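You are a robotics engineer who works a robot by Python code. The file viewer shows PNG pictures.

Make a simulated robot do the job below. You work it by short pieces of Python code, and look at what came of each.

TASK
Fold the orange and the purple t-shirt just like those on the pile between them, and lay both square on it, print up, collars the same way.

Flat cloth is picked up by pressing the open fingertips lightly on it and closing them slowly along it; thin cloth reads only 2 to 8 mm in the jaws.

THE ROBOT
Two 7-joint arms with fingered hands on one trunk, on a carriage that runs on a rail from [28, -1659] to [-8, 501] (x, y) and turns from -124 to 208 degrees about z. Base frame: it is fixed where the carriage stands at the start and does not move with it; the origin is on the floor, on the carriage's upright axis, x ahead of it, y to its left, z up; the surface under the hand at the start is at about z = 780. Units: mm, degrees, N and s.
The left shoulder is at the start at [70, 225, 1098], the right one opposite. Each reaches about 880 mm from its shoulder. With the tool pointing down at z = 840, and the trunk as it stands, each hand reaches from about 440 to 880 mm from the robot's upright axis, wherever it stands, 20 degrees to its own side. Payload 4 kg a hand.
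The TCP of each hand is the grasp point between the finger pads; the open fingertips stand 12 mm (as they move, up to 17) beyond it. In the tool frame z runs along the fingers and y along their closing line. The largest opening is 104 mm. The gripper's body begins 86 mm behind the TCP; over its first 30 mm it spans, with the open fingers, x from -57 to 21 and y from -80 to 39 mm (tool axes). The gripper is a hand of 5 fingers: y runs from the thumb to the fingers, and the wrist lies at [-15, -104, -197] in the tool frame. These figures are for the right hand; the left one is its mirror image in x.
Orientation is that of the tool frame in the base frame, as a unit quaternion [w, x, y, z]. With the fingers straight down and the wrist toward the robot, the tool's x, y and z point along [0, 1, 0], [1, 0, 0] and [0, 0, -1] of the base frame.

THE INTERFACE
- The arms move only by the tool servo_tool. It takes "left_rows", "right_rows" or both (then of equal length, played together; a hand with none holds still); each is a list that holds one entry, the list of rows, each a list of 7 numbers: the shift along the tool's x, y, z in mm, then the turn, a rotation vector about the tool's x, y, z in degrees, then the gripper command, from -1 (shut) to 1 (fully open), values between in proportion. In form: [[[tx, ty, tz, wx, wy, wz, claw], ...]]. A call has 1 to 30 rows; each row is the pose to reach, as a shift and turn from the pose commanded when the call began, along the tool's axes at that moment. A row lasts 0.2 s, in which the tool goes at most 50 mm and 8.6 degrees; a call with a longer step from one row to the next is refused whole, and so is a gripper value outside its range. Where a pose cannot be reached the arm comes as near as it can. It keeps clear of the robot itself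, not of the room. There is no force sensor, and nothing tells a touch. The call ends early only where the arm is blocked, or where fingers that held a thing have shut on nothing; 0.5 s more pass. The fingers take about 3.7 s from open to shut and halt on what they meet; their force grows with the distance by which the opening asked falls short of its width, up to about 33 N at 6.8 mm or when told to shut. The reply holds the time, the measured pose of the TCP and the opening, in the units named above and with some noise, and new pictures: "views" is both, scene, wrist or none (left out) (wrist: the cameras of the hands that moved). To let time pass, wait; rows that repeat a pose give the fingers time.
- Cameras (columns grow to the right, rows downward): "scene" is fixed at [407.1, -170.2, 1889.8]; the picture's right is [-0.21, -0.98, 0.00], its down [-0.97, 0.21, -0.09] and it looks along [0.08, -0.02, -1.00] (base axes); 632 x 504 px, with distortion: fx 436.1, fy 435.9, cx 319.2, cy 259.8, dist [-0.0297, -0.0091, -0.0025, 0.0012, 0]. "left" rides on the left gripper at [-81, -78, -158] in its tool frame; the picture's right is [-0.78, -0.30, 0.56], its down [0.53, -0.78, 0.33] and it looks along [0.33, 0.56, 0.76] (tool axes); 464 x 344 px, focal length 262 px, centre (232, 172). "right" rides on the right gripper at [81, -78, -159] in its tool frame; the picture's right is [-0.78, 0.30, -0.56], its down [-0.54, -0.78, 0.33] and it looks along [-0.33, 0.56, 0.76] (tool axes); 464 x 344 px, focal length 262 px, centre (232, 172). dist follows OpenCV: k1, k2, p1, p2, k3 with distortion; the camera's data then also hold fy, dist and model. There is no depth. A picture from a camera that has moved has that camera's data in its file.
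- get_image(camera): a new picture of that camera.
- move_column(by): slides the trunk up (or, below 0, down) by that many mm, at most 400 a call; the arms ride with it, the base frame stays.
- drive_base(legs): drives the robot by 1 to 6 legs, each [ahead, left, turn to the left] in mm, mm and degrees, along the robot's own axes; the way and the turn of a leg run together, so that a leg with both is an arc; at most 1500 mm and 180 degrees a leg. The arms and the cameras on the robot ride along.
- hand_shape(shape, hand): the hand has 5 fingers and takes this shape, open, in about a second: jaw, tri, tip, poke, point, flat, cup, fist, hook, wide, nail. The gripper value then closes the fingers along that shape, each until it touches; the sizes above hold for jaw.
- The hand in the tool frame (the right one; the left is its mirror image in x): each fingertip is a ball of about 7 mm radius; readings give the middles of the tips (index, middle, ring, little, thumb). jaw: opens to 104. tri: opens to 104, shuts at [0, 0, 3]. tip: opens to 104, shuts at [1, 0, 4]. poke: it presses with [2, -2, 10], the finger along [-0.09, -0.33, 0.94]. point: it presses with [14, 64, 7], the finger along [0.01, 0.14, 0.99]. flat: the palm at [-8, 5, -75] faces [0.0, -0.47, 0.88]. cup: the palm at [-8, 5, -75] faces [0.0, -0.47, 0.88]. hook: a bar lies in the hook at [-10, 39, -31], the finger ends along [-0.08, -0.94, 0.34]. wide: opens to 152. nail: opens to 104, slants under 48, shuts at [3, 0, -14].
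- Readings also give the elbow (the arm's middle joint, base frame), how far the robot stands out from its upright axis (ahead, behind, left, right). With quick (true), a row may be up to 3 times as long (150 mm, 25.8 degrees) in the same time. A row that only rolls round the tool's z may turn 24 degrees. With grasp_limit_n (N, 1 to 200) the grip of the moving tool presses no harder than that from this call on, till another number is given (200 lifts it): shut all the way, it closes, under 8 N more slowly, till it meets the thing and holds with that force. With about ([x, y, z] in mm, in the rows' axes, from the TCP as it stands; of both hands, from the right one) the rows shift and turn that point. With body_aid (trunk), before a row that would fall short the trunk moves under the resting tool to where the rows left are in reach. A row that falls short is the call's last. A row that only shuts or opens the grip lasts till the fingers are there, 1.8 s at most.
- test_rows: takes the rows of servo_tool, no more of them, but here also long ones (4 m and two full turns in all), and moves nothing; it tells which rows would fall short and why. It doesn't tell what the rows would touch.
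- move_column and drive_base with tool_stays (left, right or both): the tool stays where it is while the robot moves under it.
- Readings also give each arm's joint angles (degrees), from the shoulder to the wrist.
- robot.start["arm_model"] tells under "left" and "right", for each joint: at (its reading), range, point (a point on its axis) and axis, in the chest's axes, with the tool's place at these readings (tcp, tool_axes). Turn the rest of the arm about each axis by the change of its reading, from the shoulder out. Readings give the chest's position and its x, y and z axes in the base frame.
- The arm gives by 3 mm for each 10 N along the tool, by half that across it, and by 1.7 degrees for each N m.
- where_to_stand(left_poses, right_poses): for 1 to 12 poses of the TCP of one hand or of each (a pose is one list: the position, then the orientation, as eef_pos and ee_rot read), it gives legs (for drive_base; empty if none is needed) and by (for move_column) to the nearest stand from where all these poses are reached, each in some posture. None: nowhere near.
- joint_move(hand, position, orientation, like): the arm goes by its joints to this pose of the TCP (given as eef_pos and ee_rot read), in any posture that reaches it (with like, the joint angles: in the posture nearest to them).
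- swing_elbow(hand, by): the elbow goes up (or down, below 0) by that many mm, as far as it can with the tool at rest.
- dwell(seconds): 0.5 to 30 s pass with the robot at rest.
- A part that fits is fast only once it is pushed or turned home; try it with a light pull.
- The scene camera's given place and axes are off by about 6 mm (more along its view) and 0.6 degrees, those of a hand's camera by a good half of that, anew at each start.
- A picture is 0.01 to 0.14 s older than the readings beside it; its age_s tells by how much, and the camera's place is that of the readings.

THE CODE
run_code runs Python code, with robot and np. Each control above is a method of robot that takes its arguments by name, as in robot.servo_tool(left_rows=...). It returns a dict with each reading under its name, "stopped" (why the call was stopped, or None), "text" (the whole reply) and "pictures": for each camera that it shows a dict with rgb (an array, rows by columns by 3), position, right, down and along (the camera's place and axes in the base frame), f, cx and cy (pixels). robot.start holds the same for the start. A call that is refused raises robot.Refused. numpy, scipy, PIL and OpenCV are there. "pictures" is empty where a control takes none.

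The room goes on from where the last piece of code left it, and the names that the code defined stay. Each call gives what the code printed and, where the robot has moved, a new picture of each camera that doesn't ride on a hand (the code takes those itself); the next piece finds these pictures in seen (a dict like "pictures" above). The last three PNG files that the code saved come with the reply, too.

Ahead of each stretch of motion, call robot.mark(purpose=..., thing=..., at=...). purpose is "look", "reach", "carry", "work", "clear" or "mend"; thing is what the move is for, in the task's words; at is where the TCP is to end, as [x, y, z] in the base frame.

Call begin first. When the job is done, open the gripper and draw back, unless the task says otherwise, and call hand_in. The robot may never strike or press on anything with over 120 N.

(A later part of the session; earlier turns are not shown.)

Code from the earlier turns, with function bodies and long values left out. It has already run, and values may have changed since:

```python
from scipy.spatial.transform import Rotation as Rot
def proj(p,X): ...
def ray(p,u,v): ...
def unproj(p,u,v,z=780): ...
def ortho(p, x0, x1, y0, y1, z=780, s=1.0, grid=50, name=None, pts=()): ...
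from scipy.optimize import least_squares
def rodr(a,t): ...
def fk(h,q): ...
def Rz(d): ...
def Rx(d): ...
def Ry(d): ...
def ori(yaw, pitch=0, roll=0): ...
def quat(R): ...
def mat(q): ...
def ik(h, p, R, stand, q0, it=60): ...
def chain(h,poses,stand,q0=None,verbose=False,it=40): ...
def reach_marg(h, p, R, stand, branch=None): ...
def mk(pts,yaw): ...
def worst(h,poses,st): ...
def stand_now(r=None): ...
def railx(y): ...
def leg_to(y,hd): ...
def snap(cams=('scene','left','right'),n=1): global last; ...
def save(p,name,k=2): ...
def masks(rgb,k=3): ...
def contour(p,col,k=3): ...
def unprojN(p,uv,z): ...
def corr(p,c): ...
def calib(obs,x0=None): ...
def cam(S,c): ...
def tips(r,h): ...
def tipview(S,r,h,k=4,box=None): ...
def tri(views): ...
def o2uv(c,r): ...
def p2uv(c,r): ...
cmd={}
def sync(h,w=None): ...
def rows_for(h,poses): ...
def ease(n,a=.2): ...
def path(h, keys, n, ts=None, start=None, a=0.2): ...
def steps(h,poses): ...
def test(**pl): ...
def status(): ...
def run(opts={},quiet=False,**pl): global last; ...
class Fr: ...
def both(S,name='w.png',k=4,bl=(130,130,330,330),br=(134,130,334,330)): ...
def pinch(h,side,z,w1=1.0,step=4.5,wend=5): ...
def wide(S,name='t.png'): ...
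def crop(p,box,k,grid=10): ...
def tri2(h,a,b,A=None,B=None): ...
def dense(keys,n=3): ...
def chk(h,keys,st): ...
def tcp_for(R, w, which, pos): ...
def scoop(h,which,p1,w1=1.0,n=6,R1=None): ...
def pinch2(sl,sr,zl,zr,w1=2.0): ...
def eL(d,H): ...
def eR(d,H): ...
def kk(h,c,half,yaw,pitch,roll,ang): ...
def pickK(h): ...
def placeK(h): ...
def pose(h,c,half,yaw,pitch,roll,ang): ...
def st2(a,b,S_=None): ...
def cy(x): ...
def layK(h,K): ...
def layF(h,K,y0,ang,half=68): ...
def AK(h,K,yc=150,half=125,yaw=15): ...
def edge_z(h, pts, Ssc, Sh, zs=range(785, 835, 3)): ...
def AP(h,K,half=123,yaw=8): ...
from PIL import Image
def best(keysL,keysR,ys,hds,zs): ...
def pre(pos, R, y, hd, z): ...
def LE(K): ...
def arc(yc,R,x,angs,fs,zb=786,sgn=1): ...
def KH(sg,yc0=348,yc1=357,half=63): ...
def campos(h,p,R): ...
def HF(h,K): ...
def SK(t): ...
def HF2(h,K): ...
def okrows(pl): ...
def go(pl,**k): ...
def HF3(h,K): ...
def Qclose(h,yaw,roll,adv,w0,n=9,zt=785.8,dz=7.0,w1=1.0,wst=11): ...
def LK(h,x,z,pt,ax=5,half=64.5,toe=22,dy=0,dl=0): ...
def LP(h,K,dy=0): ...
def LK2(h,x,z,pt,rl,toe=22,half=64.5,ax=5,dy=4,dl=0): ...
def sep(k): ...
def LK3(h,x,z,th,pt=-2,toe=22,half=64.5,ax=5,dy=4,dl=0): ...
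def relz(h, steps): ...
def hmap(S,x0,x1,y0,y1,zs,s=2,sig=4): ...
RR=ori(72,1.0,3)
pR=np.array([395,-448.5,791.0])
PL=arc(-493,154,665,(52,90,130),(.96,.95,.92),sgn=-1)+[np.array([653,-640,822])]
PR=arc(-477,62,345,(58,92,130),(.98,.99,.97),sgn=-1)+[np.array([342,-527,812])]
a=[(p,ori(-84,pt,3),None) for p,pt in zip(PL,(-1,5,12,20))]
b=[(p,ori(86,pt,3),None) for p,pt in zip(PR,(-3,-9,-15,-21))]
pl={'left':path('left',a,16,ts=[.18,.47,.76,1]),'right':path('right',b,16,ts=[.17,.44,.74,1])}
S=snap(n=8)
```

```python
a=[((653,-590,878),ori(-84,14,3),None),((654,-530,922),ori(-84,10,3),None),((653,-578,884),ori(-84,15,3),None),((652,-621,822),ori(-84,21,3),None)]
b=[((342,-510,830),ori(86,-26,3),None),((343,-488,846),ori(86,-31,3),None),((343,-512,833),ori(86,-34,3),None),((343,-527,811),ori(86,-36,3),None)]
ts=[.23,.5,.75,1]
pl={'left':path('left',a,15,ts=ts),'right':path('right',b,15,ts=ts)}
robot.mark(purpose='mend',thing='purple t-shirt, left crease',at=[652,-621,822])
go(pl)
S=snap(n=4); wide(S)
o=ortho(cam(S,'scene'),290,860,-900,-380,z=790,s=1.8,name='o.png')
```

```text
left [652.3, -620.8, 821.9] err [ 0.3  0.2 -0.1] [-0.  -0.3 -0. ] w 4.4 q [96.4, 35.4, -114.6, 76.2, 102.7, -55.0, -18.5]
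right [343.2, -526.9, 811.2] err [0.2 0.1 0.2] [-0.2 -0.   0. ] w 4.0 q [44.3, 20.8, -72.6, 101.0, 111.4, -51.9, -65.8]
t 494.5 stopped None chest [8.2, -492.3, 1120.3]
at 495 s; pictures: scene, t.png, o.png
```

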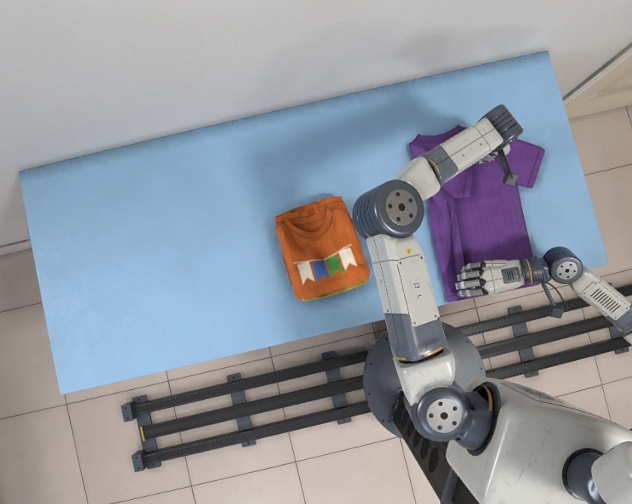

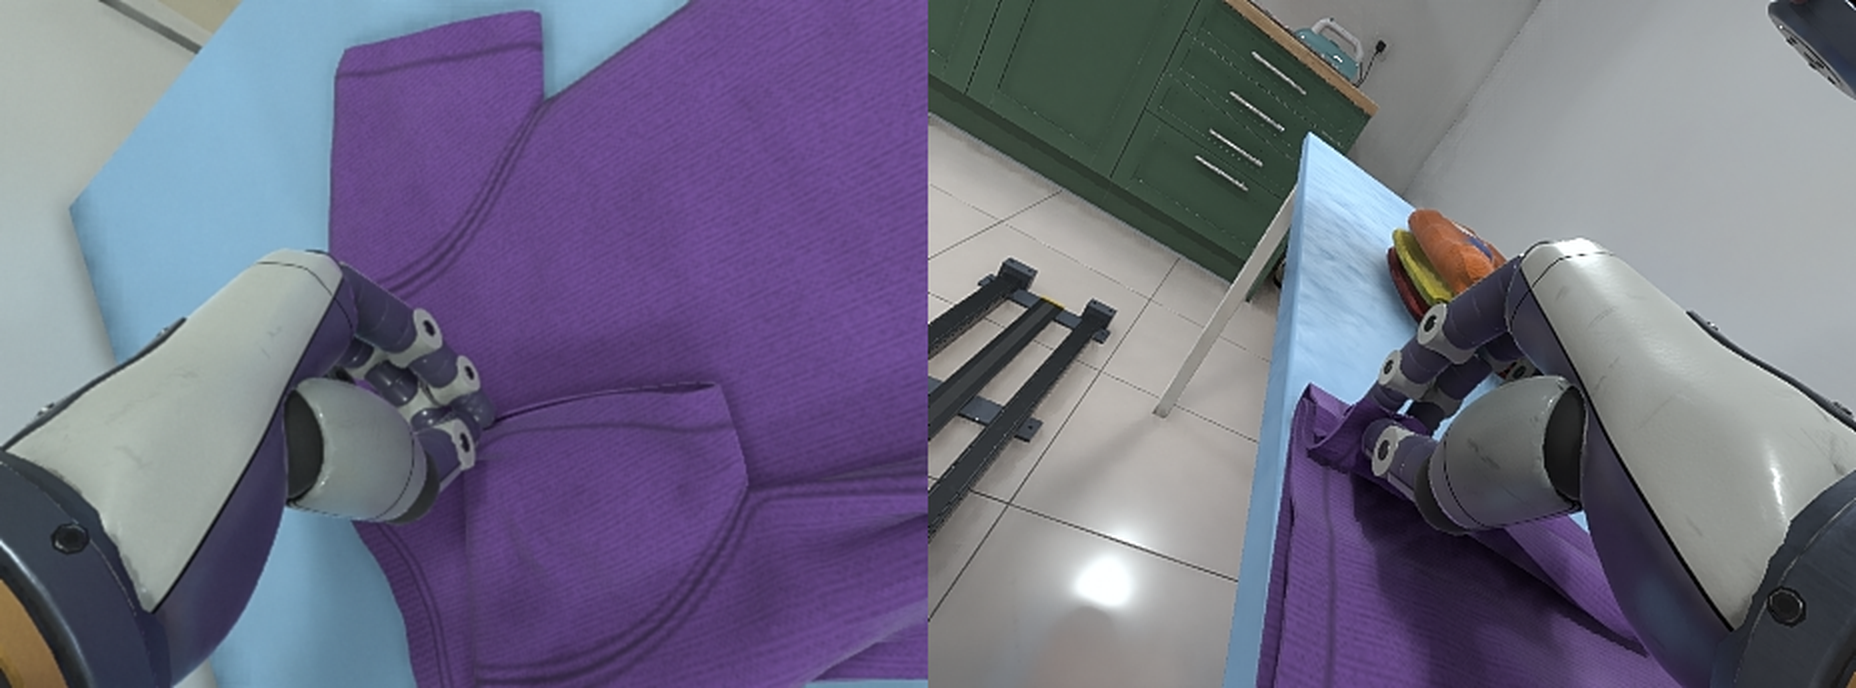

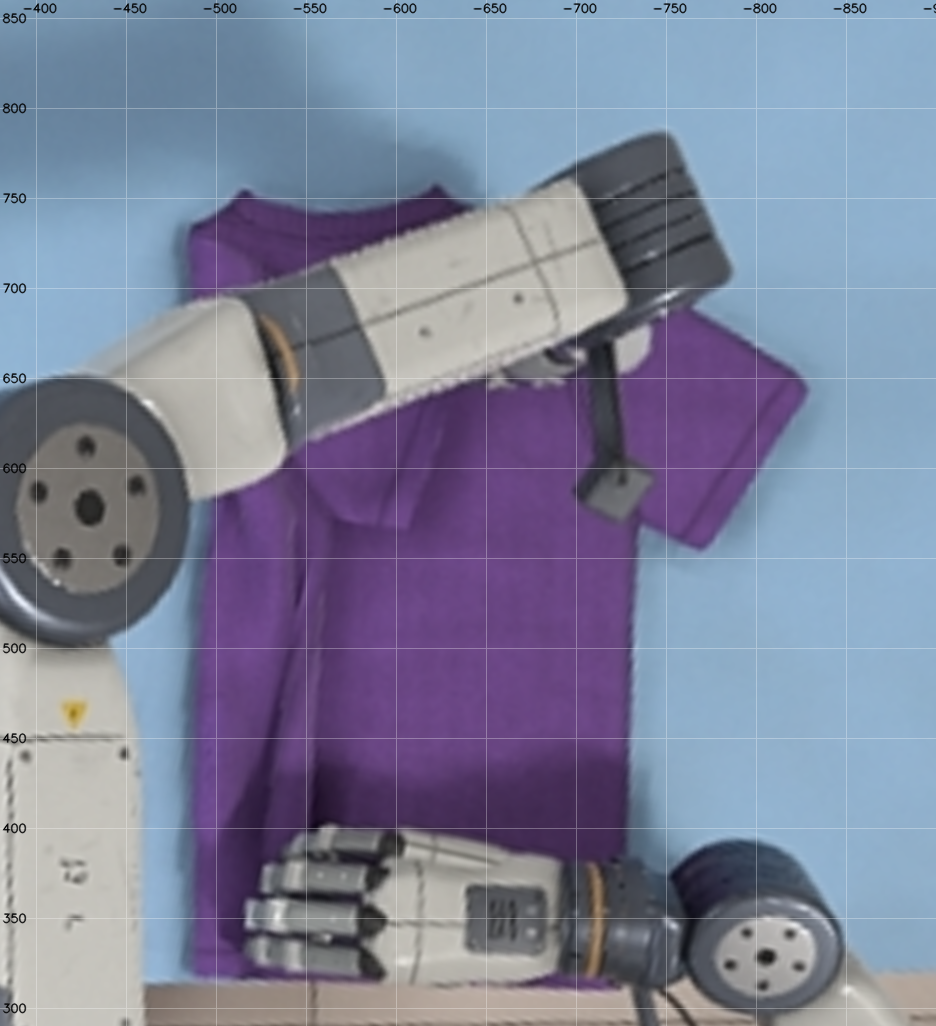

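```python
robot.mark(purpose='work',thing='purple t-shirt, lay the left side down',at=[652,-622,814])
go({'left':path('left',[((652,-622,814),None,None)],3),'right':path('right',[((343,-549,810),None,None)],3)},quiet=True)
S=snap(('right',),n=1); A_=S['right']['rgb']
robot.mark(purpose='clear',thing='purple t-shirt, left side',at=[650,-700,880])
p,R,w=cmd['left']; a=[(p+[0,-8,-2],R,20),(p+[0,-13,14],R,30),(p+[0,-40,55],ori(-84,10,3),30),((643,-812,858),ori(-84,0,3),28)]
p,R,w=cmd['right']; b=[(p+[0,-9,1],R,20),(p+[0,-17,18],R,32),(p+[-2,-45,55],ori(86,-18,3),32),((334,-708,852),ori(86,-2,3),31)]
ts=[.16,.3,.52,1]
robot.mark(purpose='reach',thing='purple t-shirt, right sleeve tip and hem corner',at=[643,-812,858])
go({'left':path('left',a,17,ts=ts),'right':path('right',b,17,ts=ts)})
S=snap(n=4); wide(S)
o=ortho(cam(S,'scene'),290,860,-900,-380,z=790,s=1.8,name='o.png')
```

```text
left [642.6, -812.4, 858.1] err [-0.4 -0.4  0.1] [ 0.1  0.  -0.1] w 27.7 q [90.8, 18.5, -104.7, 59.3, 107.4, -41.9, -20.0]
right [334.1, -708.1, 851.7] err [ 0.1 -0.1 -0.3] [0.2 0.  0.2] w 31.2 q [68.1, 35.6, -76.7, 109.2, 103.9, -70.7, -48.4]
t 499.6 stopped None chest [8.2, -492.5, 1119.9]
at 500 s; pictures: scene, t.png, o.png
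```

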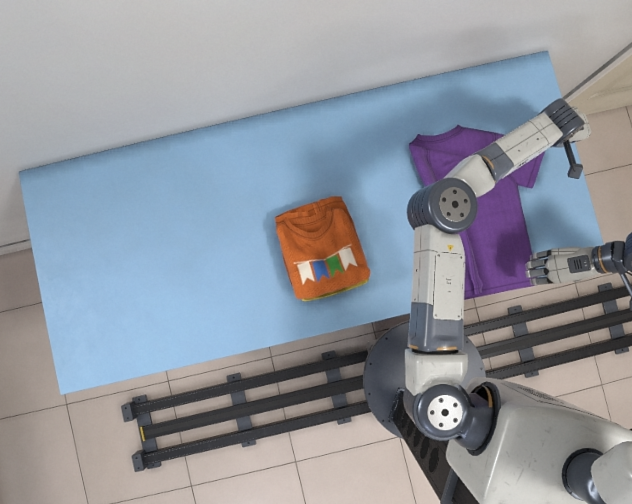

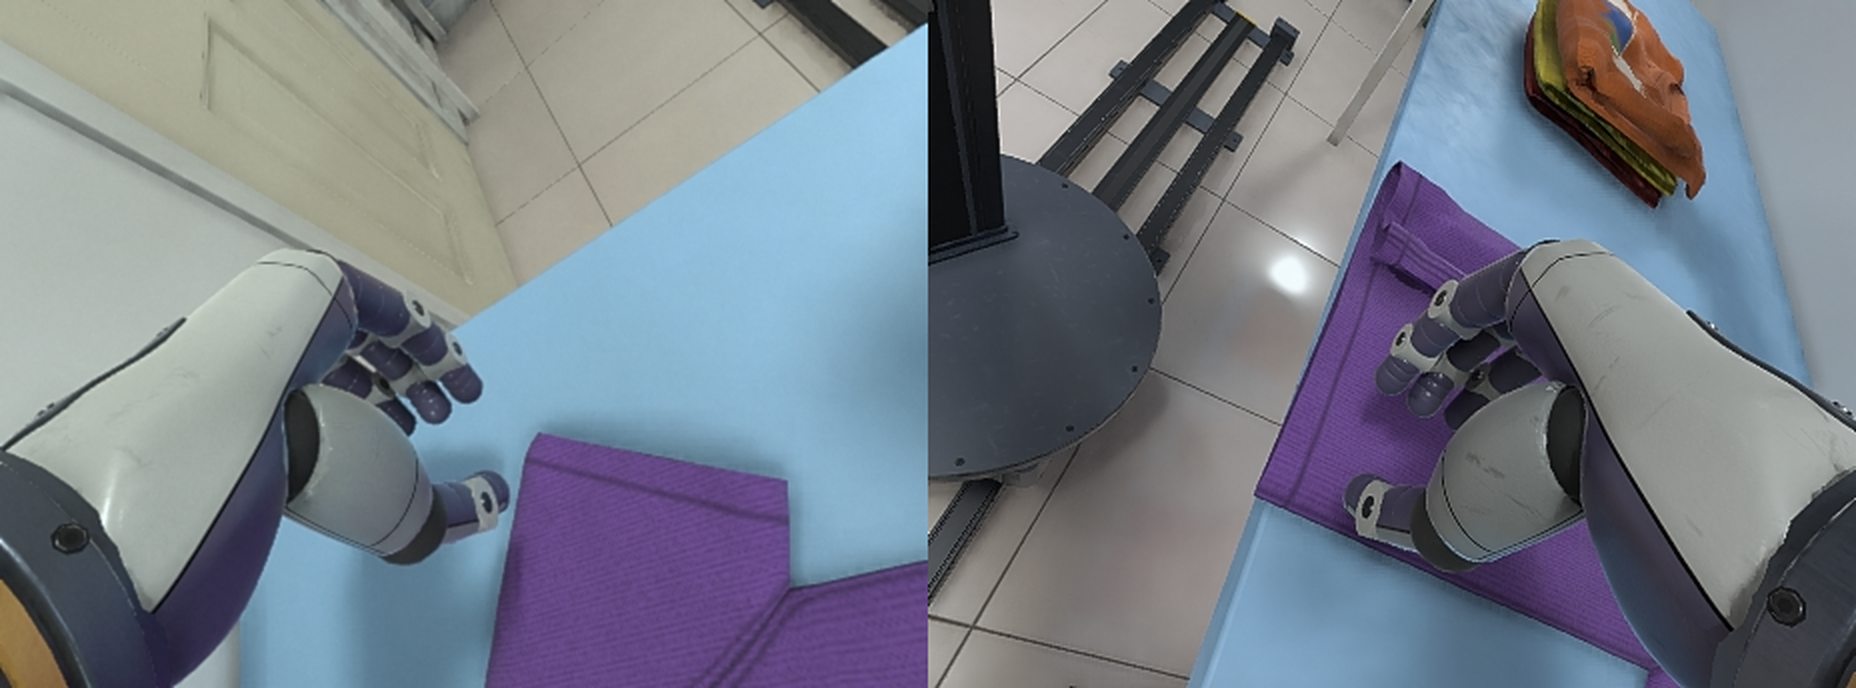

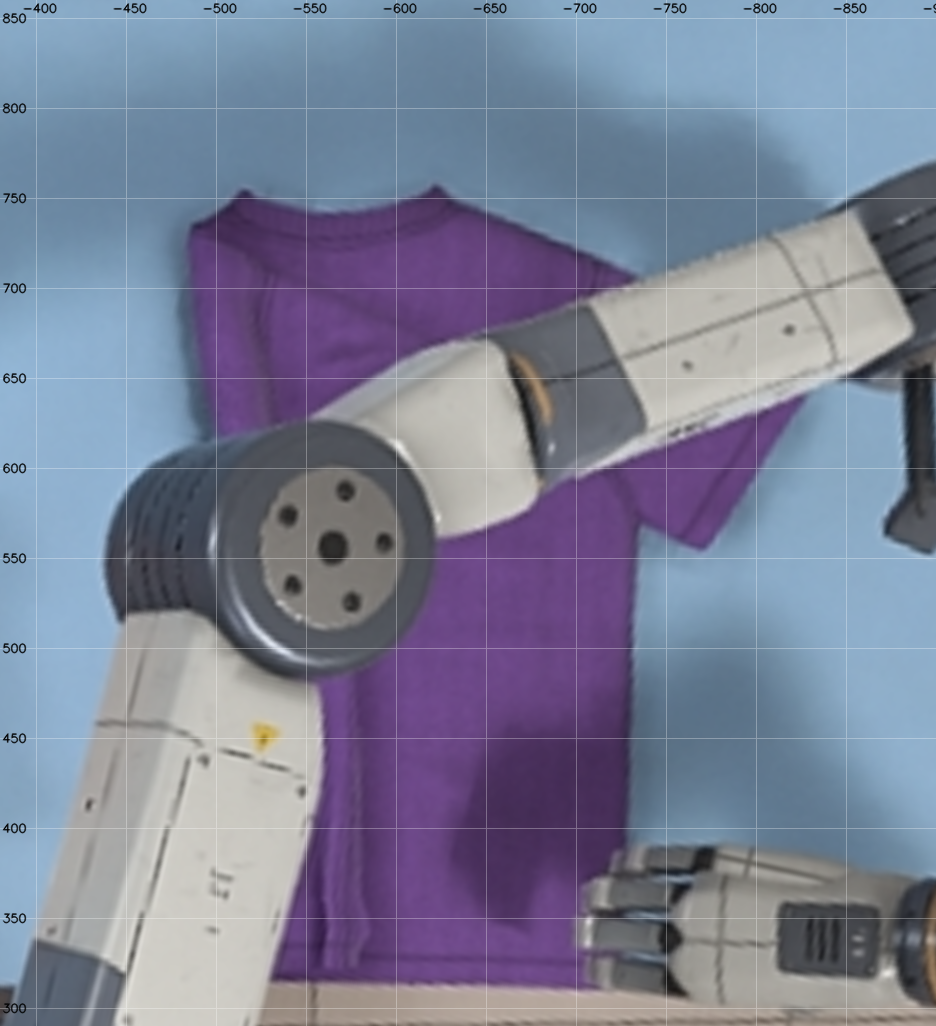

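```python
S=snap(n=6)
cl,cr,cs=cam(S,'left'),cam(S,'right'),cam(S,'scene')
a=ortho(cl,540,700,-860,-700,z=783,s=5,grid=20,name='a.png'); b=ortho(cr,290,480,-760,-450,z=784,s=4.5,grid=20,name='b.png')
Image.fromarray(crop(S['right'],(190,60,340,170),8)).save('c.png')
```

```text
at 500 s; pictures: a.png, b.png, c.png
```

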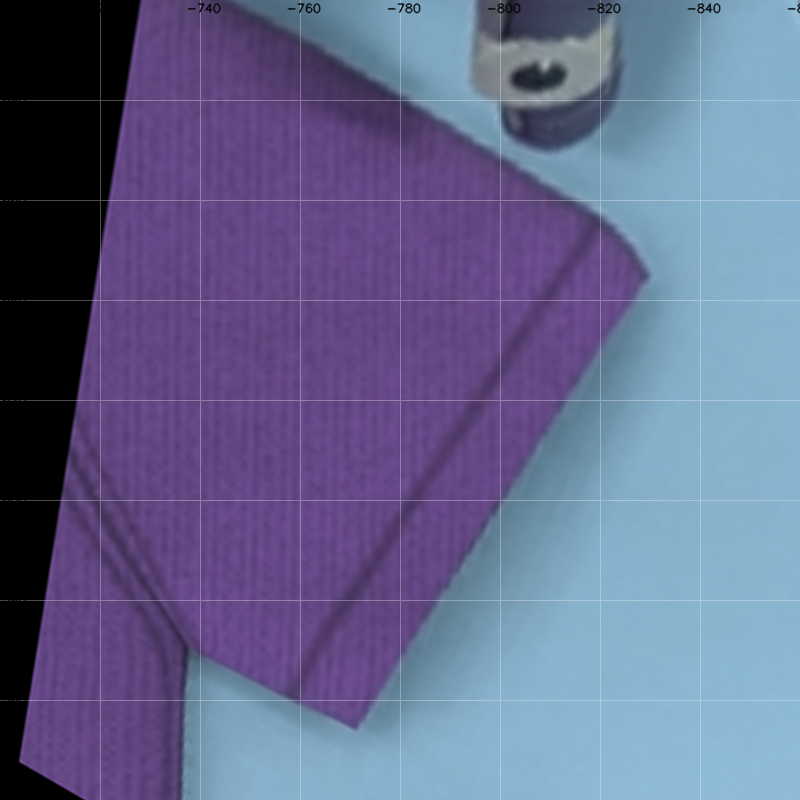

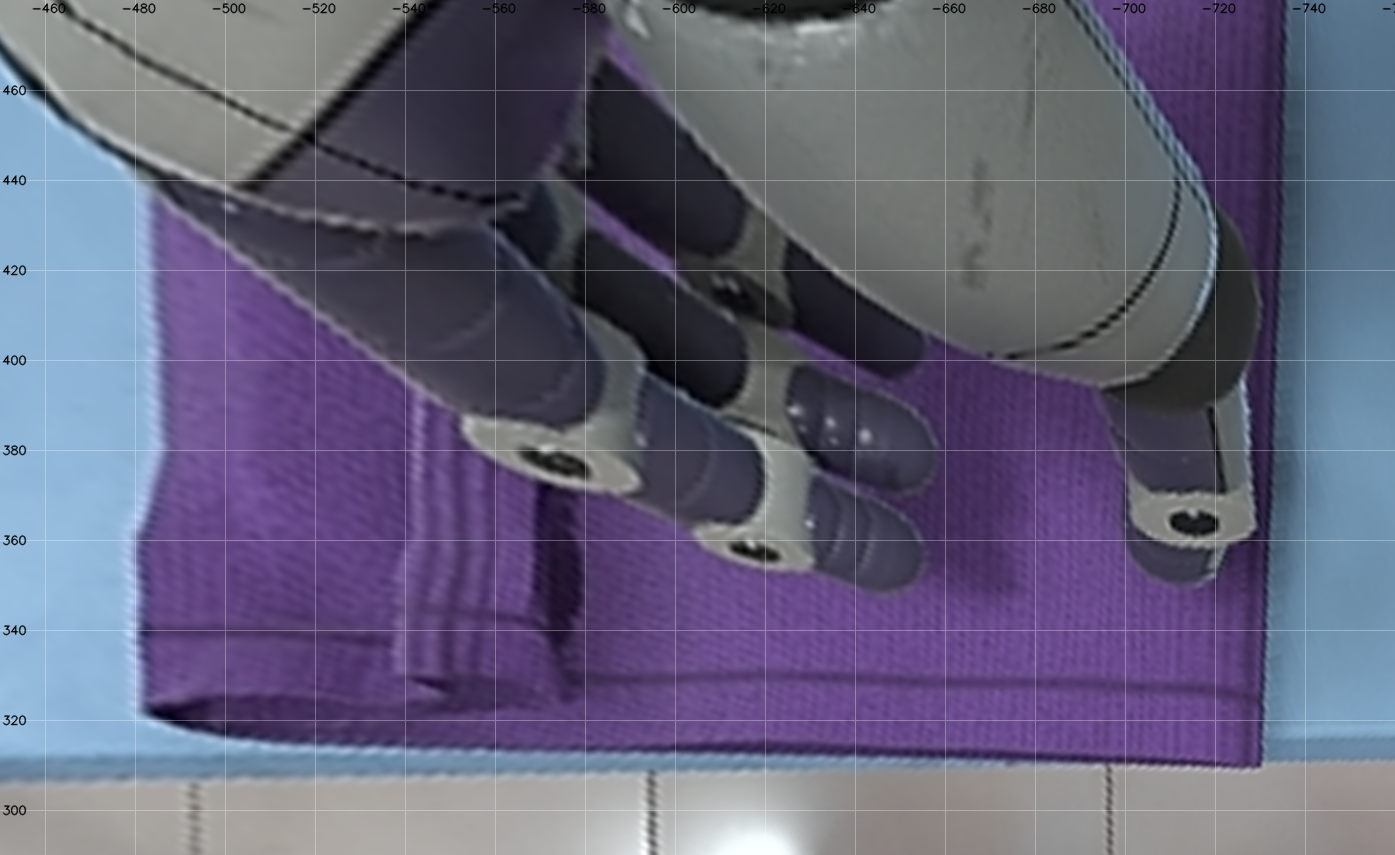

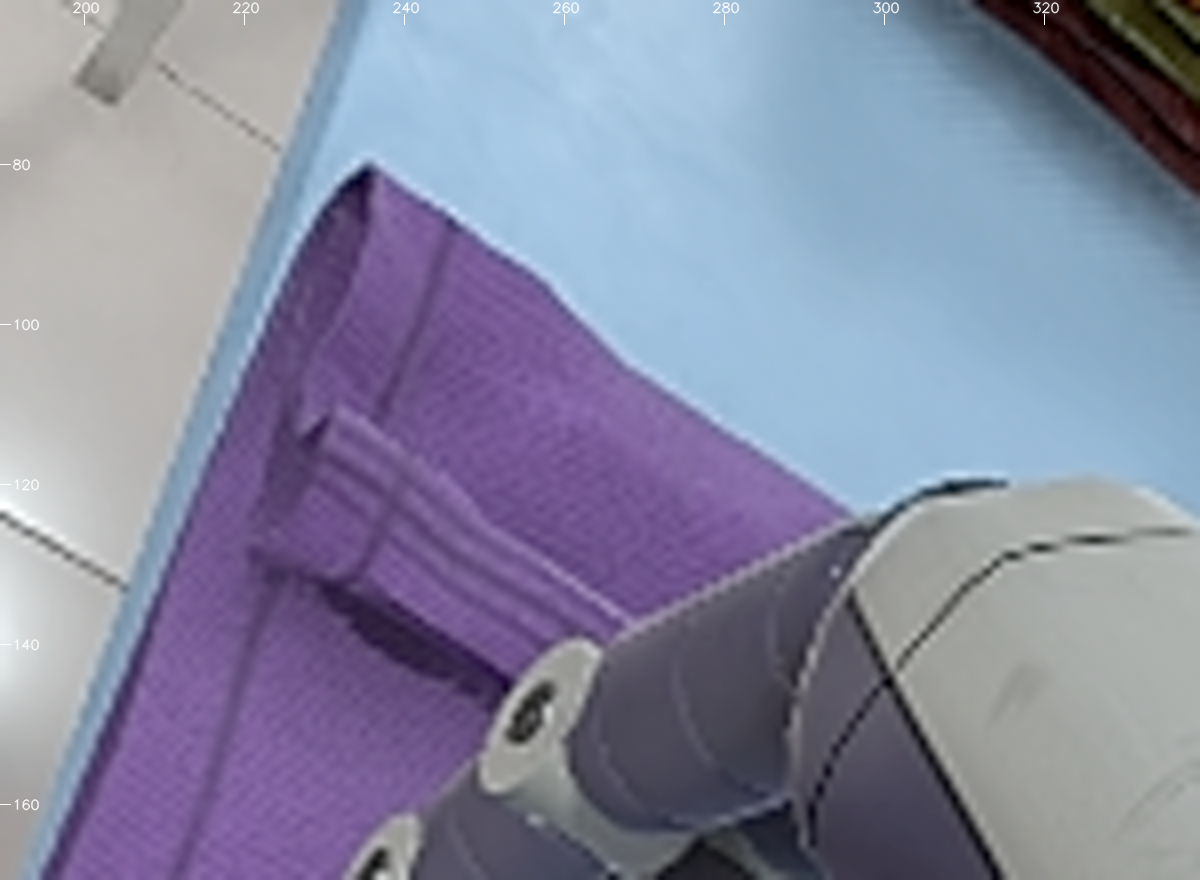

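```python
def ypr(R):
    # back to (yaw,pitch,roll) of ori()
    f=lambda a: Rot.from_matrix(ori(*a).T@R).as_rotvec()
    return tuple(least_squares(f,[0,0,0]).x)
def HK(h,x,yc,z,th,half=62,toe=16,pt=-3,rl=6,ax=-1):
    s=1 if h=='left' else -1
    return np.array([x,yc,z])+Rz(ax)@np.array([0,s*half,0]),Rz(ax)@Ry(th)@ori(-s*toe,pt,-s*rl)
for x0 in (327,355):
    K=[(x0,-562,791,0),(x0+60,-563,900,3),(x0+183,-565,955,10),(x0+300,-567,900,18),(x0+365,-568,815,25)]
    kL=[(HK('left',*k)[0],ypr(HK('left',*k)[1])) for k in K]; kR=[(HK('right',*k)[0],ypr(HK('right',*k)[1])) for k in K]
    print(x0,best(kL,kR,(-562,),(0,),(1150,1200,1250,1300,1340)))
print([round(np.linalg.norm(campos('left',*HK('left',*k))-campos('right',*HK('right',*k)))) for k in K])
```

```text
327 [(9, 9, 9, -562, 0, 1250), (4, 4, 4, -562, 0, 1200), (-29, -25, -29, -562, 0, 1150), (-64, -64, -47, -562, 0, 1340), (-68, -68, -10, -562, 0, 1300)]
355 [(3, 4, 3, -562, 0, 1150), (-9, -9, -4, -562, 0, 1200), (-76, -40, -76, -562, 0, 1300), (-112, -112, -93, -562, 0, 1250), (-115, -115, -52, -562, 0, 1340)]
[49, 49, 49, 49, 49]
at 500 s; pictures: none, as the robot has not moved
```

```python
RL=ori(-86,0,3); RR=ori(87,-2.5,3)
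pL=np.array([642,-815.5,791.2]); pR=np.array([331,-718.5,791.2])
robot.mark(purpose='reach',thing='purple t-shirt, right sleeve tip and hem corner',at=[642,-815.5,791.2])
if go({'left':path('left',[(pL+[0,0,20],RL,24),(pL,RL,24)],6,ts=[.65,1]),'right':path('right',[(pR+[0,0,20],RR,25),(pR,RR,25)],6,ts=[.65,1])}):
    S=snap(('left','right'),n=1); wide(S,'a.png')
    robot.mark(purpose='work',thing='purple t-shirt, fold the right side in',at=[645,-810,822])
    pl=pinch2(0,0,791.2,791.2,1.0)
    pl['left']+=path('left',[(pL+[4,6,30],None,None)],3,start=pl['left'][-1]); pl['right']+=path('right',[(pR+[2,5,22],None,None)],3,start=pl['right'][-1])
    go(pl)
    S=snap(n=3); wide(S)
    o=ortho(cam(S,'scene'),290,860,-900,-380,z=785,s=1.8,name='o.png')
```

```text
left [642.0, -815.0, 792.5] err [0.  0.5 1.3] [0.1 0.  0.1] w 25.7 q [82.9, 16.0, -102.3, 53.2, 106.7, -39.2, -27.1]
right [331.1, -718.6, 793.5] err [ 0.1 -0.1  2.3] [-0.1 -0.2 -0. ] w 24.6 q [63.1, 36.5, -79.8, 105.6, 101.3, -67.3, -55.8]
t 501.2 stopped None chest [7.7, -491.9, 1120.0]
left [646.1, -809.5, 821.4] err [0.1 0.  0.2] [0.1 0.1 0.1] w 6.4 q [86.5, 17.7, -103.7, 55.9, 108.6, -40.5, -26.1]
right [333.1, -713.6, 813.1] err [ 0.1 -0.1 -0.1] [ 0.1 -0.1 -0.1] w 0.0 q [64.7, 36.0, -78.8, 106.8, 102.2, -68.5, -53.5]
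t 504.3 stopped stopped in row 9 (right hand): the held thing left the tool; the commanded pose is now the measured one chest [8.3, -492.3, 1120.0]
time_s: 504.3
left_eef_pos: [646.1, -809.5, 821.4]
left_ee_rot: [-0.002, 0.999, 0.036, 0.025]
left_width: 6.4
left_shape: jaw
left_fingertips: [[-6.9, 10.5, 3.8], [10.2, 7.9, 1.6], [27.0, 5.2, 1.3], [41.8, 7.2, -12.0], [-1.0, -1.2, 0.5]]
left_joint angles: [86.5, 17.7, -103.7, 55.9, 108.6, -40.5, -26.1]
left_elbow: [509.0, -425.0, 1095.0]
right_eef_pos: [333.1, -713.6, 813.1]
right_ee_rot: [-0.025, 0.026, 0.999, 0.023]
right_width: 0.0
right_shape: jaw
right_fingertips: [[6.0, 6.0, 4.1], [-11.6, 5.6, 2.8], [-28.2, 3.7, 0.0], [-43.0, 4.7, -11.6], [0.4, -2.8, 1.1]]
right_joint angles: [64.7, 36.0, -78.8, 106.8, 102.2, -68.5, -53.5]
right_elbow: [89.0, -1012.0, 1001.0]
left joints allow a turn about the tool's z of: [30.0, -10.0]
right joints allow a turn about the tool's z of: [180.0, -150.0]
trunk travel left (down, up): [-615.0, 325.0]
robot x, y, heading: [10.8, -494.5, -30.2]
stands out: [820.0, 730.0, 1100.0, 1250.0]
chest position: [8.3, -492.3, 1120.0]
chest axes: [[0.865, -0.5019, 0.0], [0.5019, 0.865, 0.0001], [0.0, -0.0001, 1.0]]
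stopped in row 9 (right hand): the held thing left the tool; the commanded pose is now the measured one
at 504 s; pictures: scene, a.png, t.png, o.png
```

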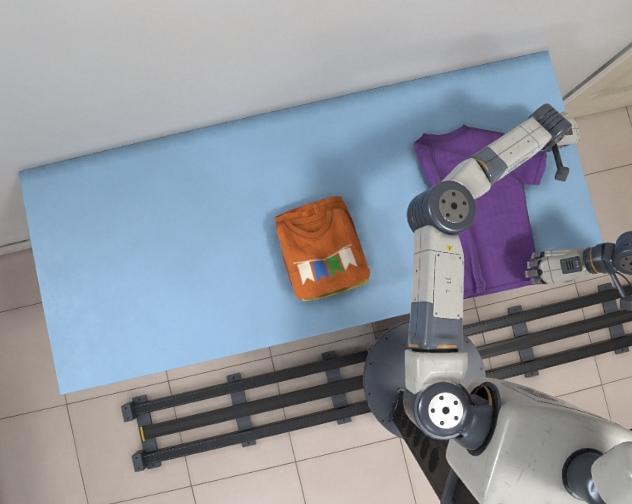

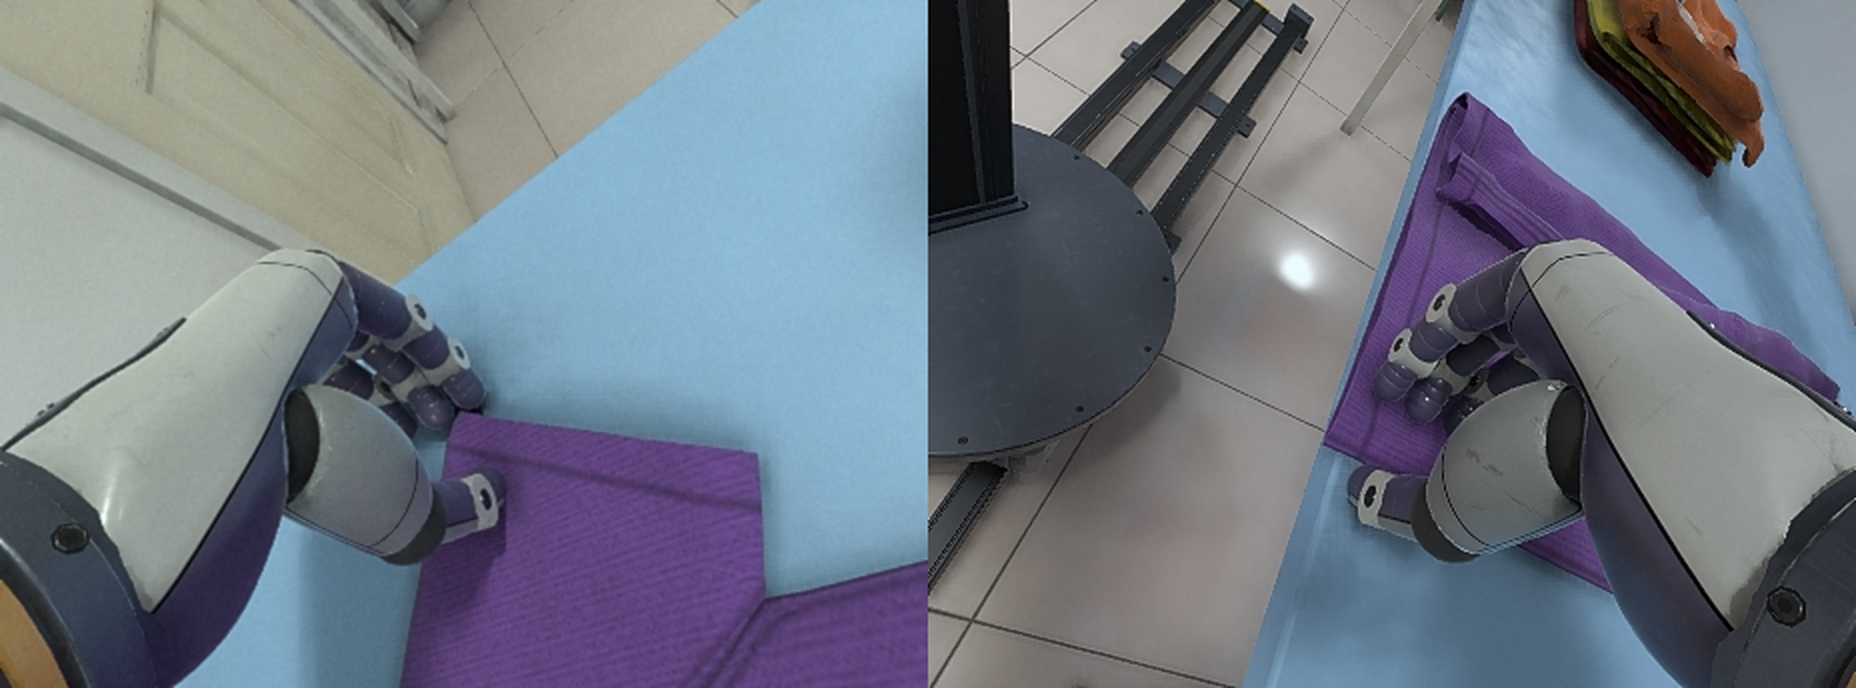

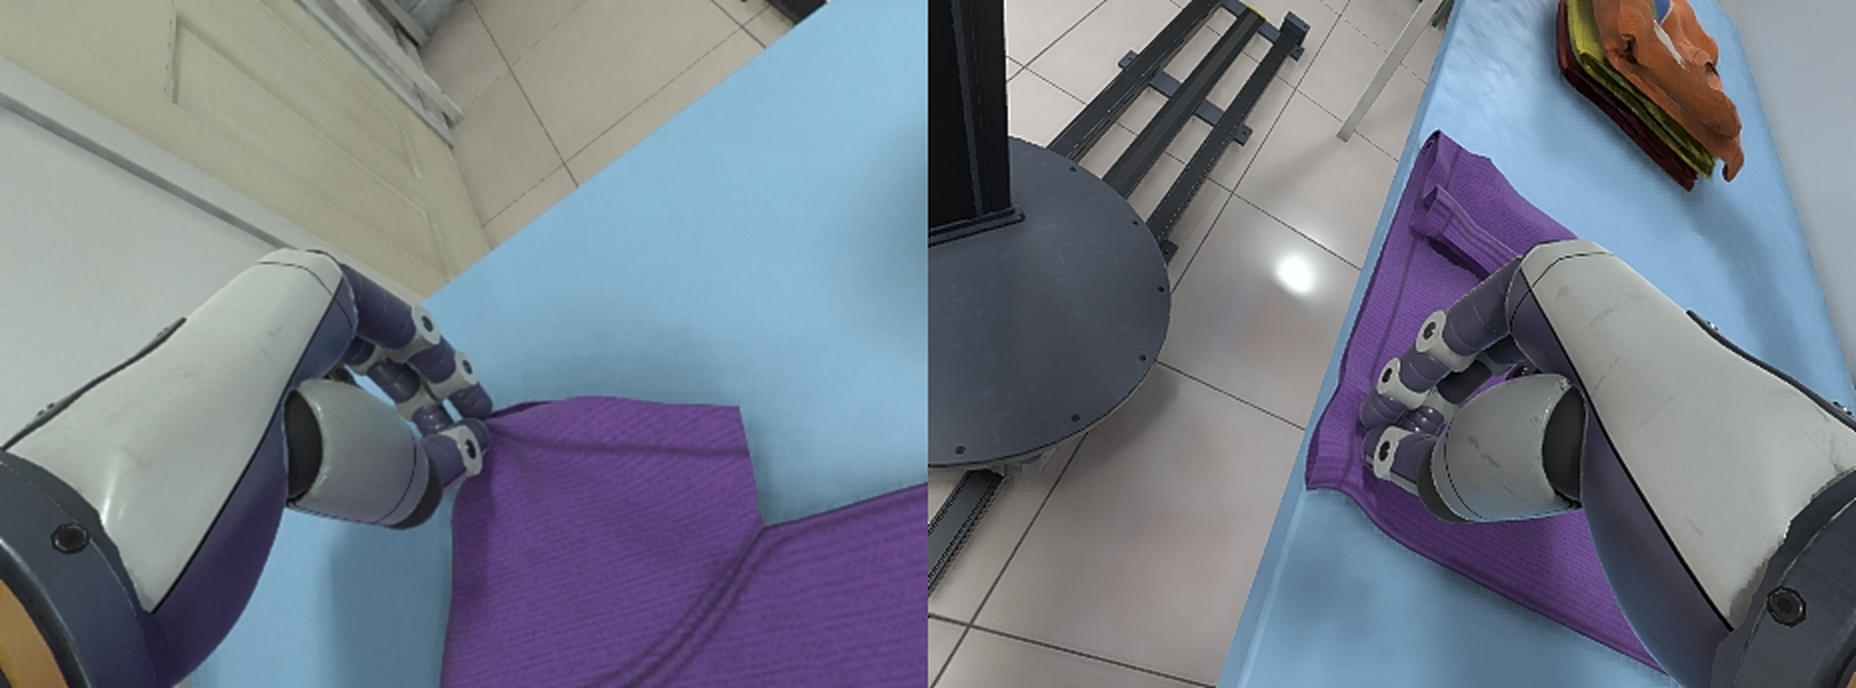

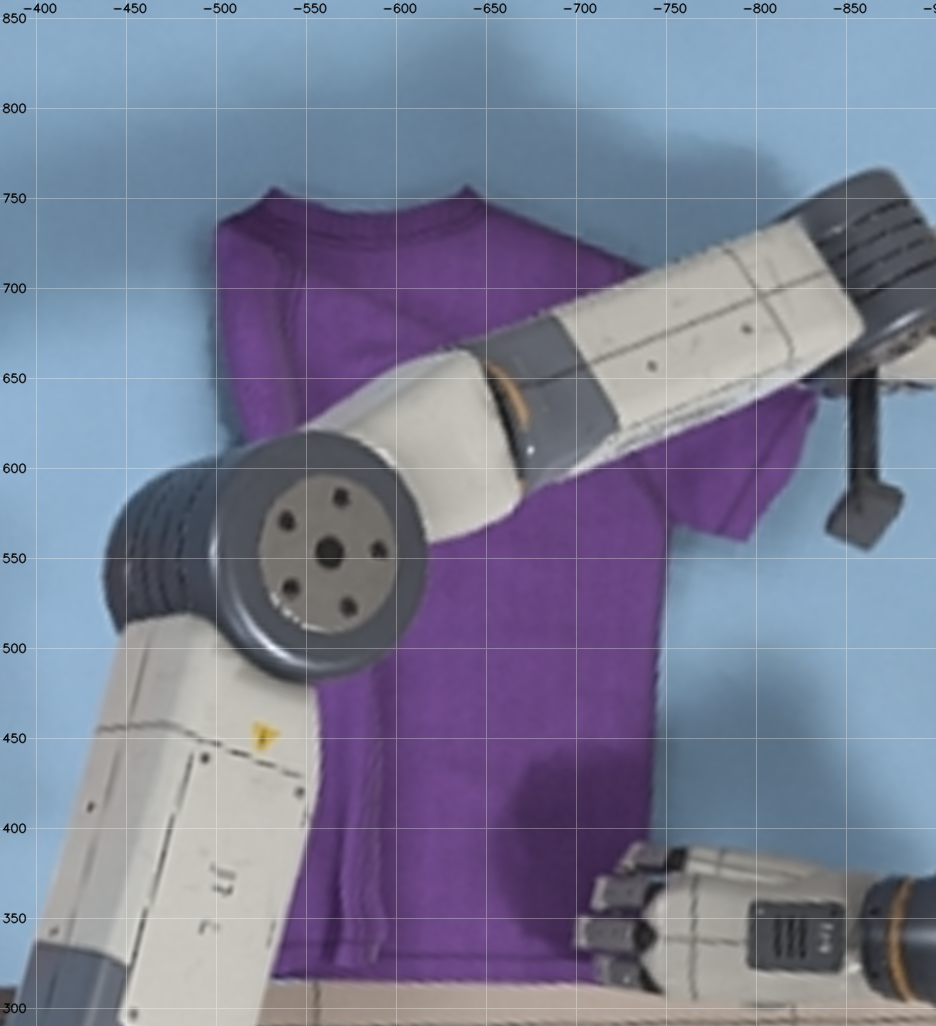

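```python
RR=ori(87,-7.5,3)
pR=tcp_for(RR,29,'thumb',[333,-749,786.0]); print(pR)
robot.mark(purpose='mend',thing='purple t-shirt, right hem corner: grip anew',at=[float(v) for v in pR])
p,R,w=cmd['right']
go({'right':path('right',[(p+[0,-8,2],ori(87,-5,3),20),(pR+[0,0,20],RR,29)],6)})
S=snap(('right',),n=4)
b=ortho(cam(S,'right'),290,420,-780,-640,z=784,s=6,grid=20,name='b.png')
Image.fromarray(crop(S['right'],(150,160,350,344),5)).save('a.png')
```

```text
[ 334.26555648 -728.1517439   792.07359733]
left [646.0, -809.5, 821.2] err [-0.1  0.  -0.2] [0. 0. 0.] w 5.5 q [86.5, 17.7, -103.7, 55.9, 108.6, -40.5, -26.1]
right [334.1, -728.2, 812.2] err [-0.2 -0.   0.1] [-0.2  0.1 -0.1] w 27.5 q [62.2, 38.2, -76.2, 104.0, 107.4, -69.0, -60.4]
t 505.9 stopped None chest [8.3, -492.3, 1120.0]
at 506 s; pictures: scene, b.png, a.png
```

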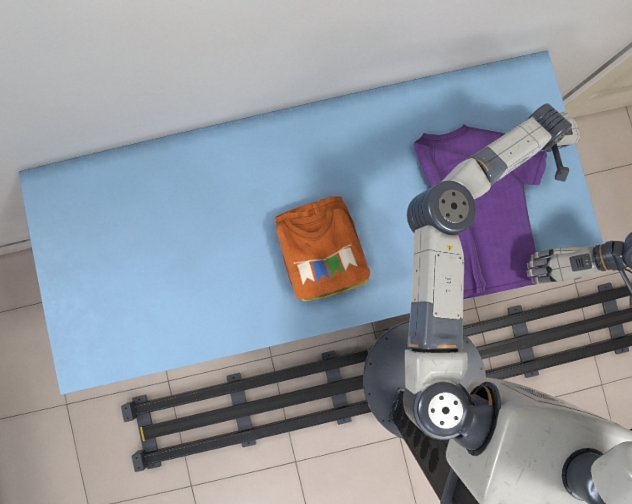

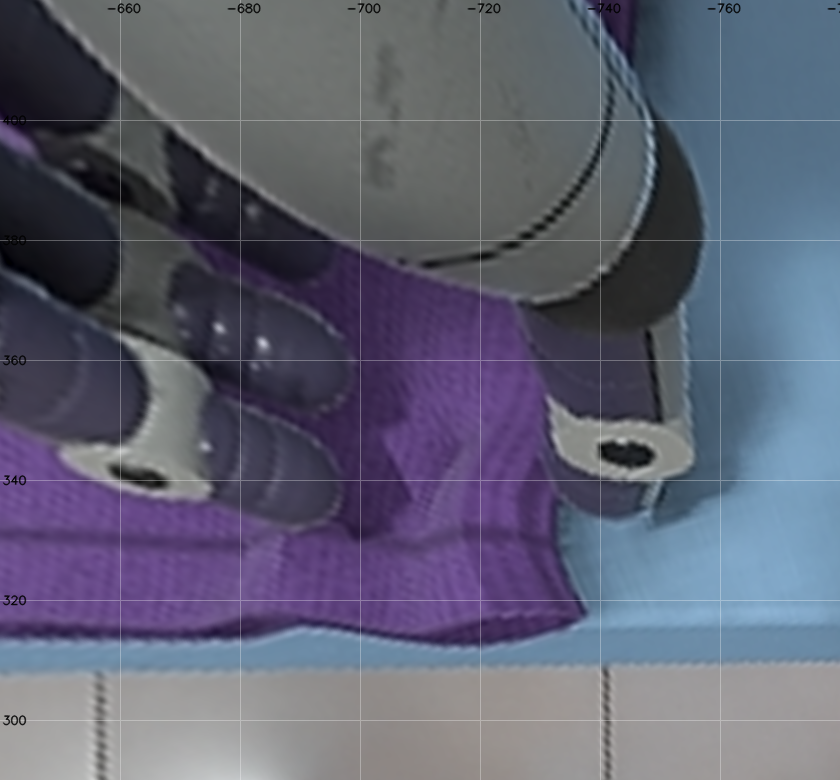

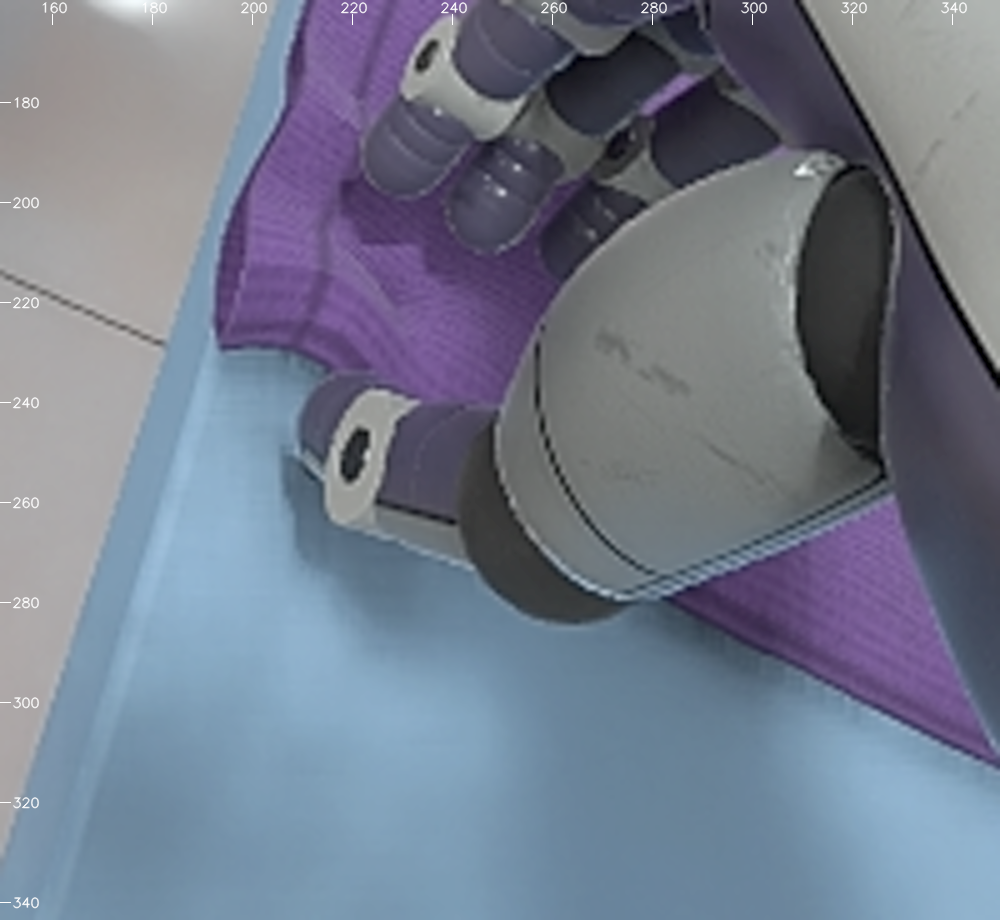

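```python
pR=tcp_for(RR,28,'thumb',[334,-746,785.6])
a=path('right',[(pR,RR,28)],4)
old=cmd['right']; cmd['right']=a[-1]; b=Qclose('right',87,3,adv=17,w0=28,n=6,zt=785.6,dz=3.8,wst=5); cmd['right']=old
c=path('right',[(b[-1][0]+[1,3,20],ori(87,-5,3),None)],3,start=b[-1])
go({'right':a+b+c})
S=snap(('right','scene'),n=3)
Image.fromarray(crop(S['right'],(150,120,350,344),4.5)).save('a.png')
o=ortho(cam(S,'scene'),290,860,-900,-380,z=785,s=1.8,name='o.png')
```

```text
left [646.0, -809.5, 821.3] err [-0.1  0.  -0.1] [0. 0. 0.] w 5.5 q [86.5, 17.7, -103.7, 55.9, 108.6, -40.5, -26.1]
right [336.4, -717.2, 811.1] err [-0.1  0.2  0.4] [ 0.2 -0.1 -0.1] w 4.6 q [62.7, 36.4, -76.9, 105.1, 104.2, -68.8, -56.8]
t 509.1 stopped None chest [8.3, -492.3, 1120.0]
at 509 s; pictures: scene, a.png, o.png
```

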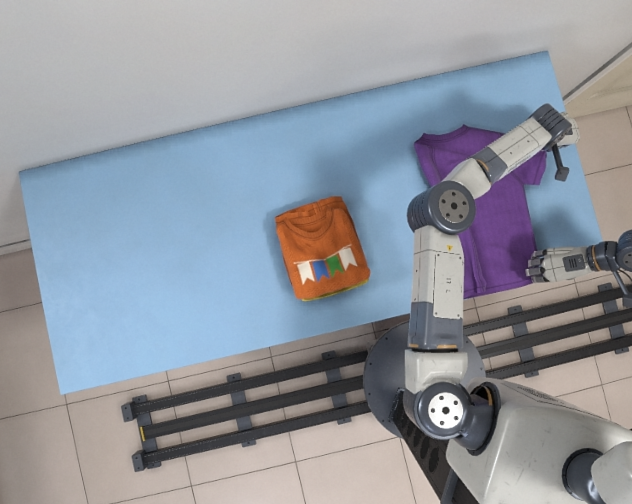

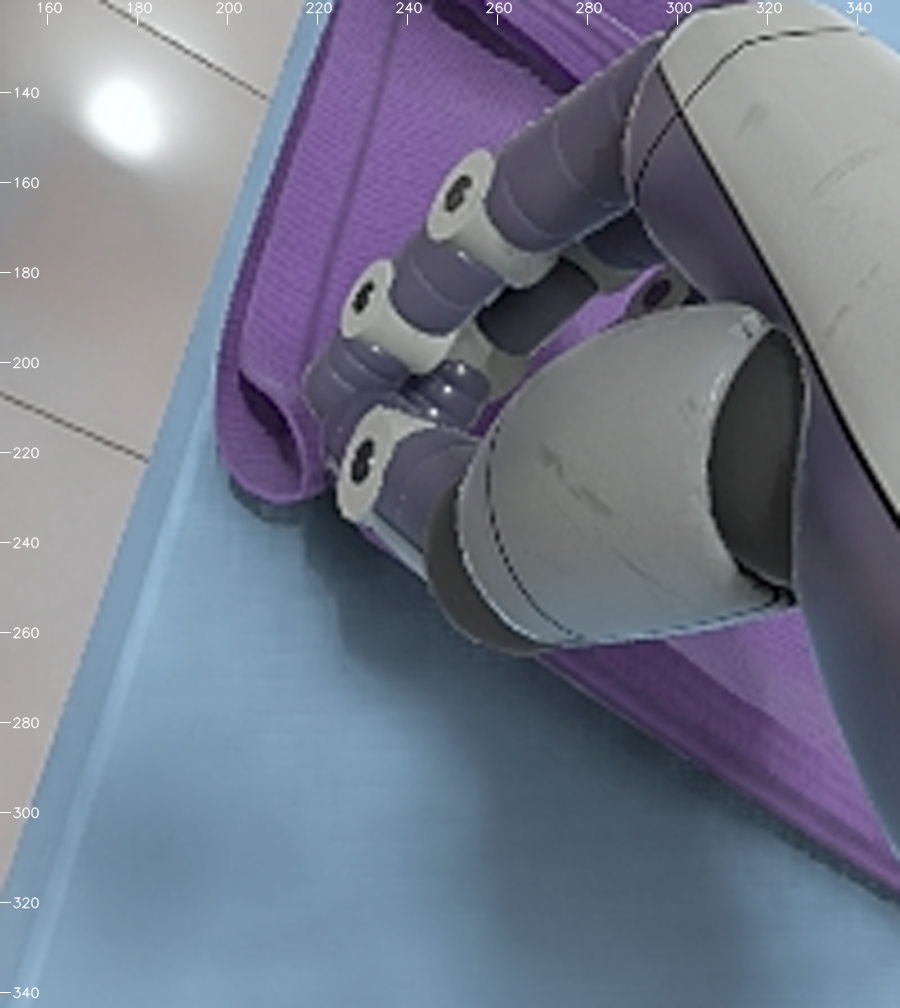

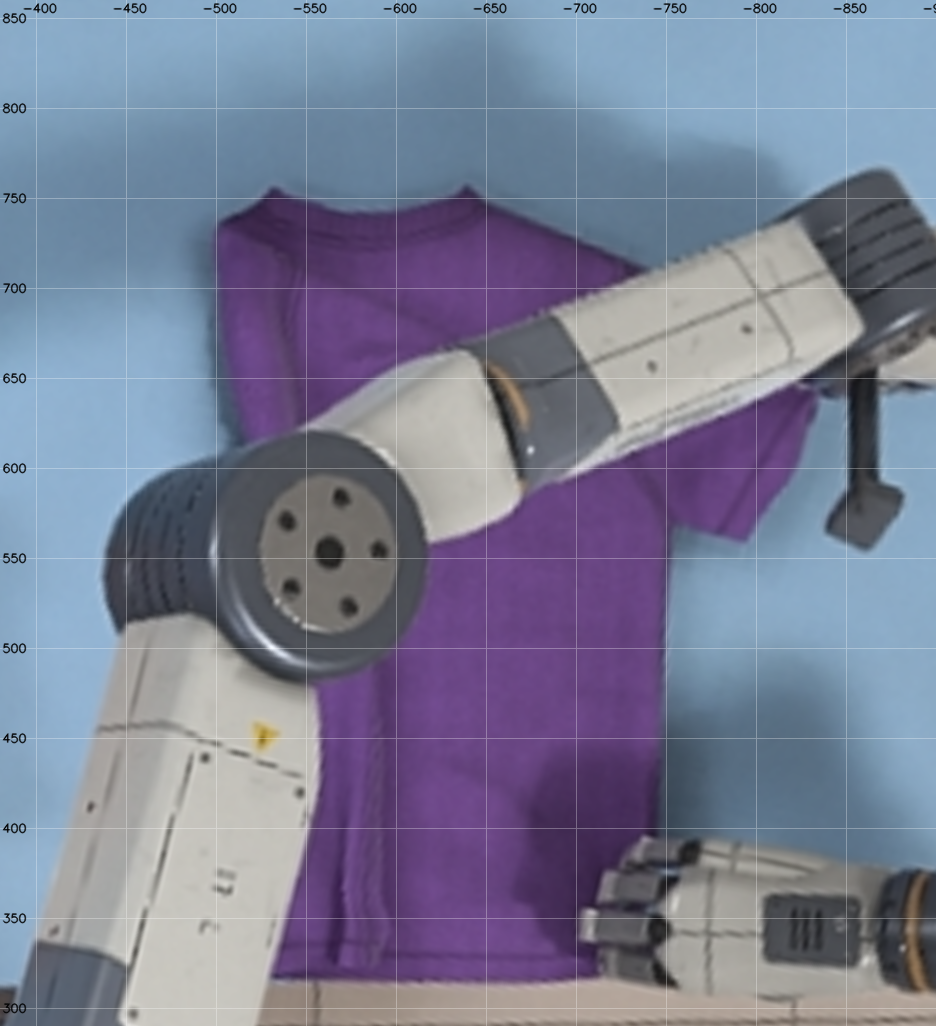

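```python
PL=arc(-674,144,648,(48,90,130),(.94,.93,.90))+[np.array([650,-552,824])]
PR=arc(-664,66,338,(55,90,130),(.93,.94,.93))+[np.array([339,-607,812])]
print(np.round(PL),np.round(PR))
a=[(p,ori(-84,pt,3),None) for p,pt in zip(PL,(-6,-12,-19,-25))]
b=[(p,ori(86,pt,3),None) for p,pt in zip(PR,(1,8,15,21))]
pl={'left':path('left',a,16,ts=[.2,.5,.77,1]),'right':path('right',b,16,ts=[.19,.48,.76,1])}
robot.mark(purpose='work',thing='purple t-shirt, fold the right side in',at=[650,-552,824])
go(pl)
S=snap(n=4); wide(S)
o=ortho(cam(S,'scene'),290,860,-900,-380,z=790,s=1.8,name='o.png')
```

```text
[[ 648. -765.  887.]
 [ 648. -674.  920.]
 [ 648. -591.  885.]
 [ 650. -552.  824.]] [[ 338. -699.  836.]
 [ 338. -664.  848.]
 [ 338. -625.  833.]
 [ 339. -607.  812.]]
left [650.6, -551.7, 824.0] err [0.6 0.3 0. ] [ 0.1 -0.  -0.1] w 3.7 q [62.2, 68.0, -81.4, 92.9, 138.3, -26.0, -72.7]
right [339.3, -607.1, 812.0] err [ 0.3 -0.1  0. ] [ 0.2 -0.2 -0.1] w 4.6 q [75.7, 10.6, -91.5, 107.3, 83.0, -75.7, -18.7]
t 512.9 stopped None chest [8.5, -492.3, 1120.3]
at 513 s; pictures: scene, t.png, o.png
```

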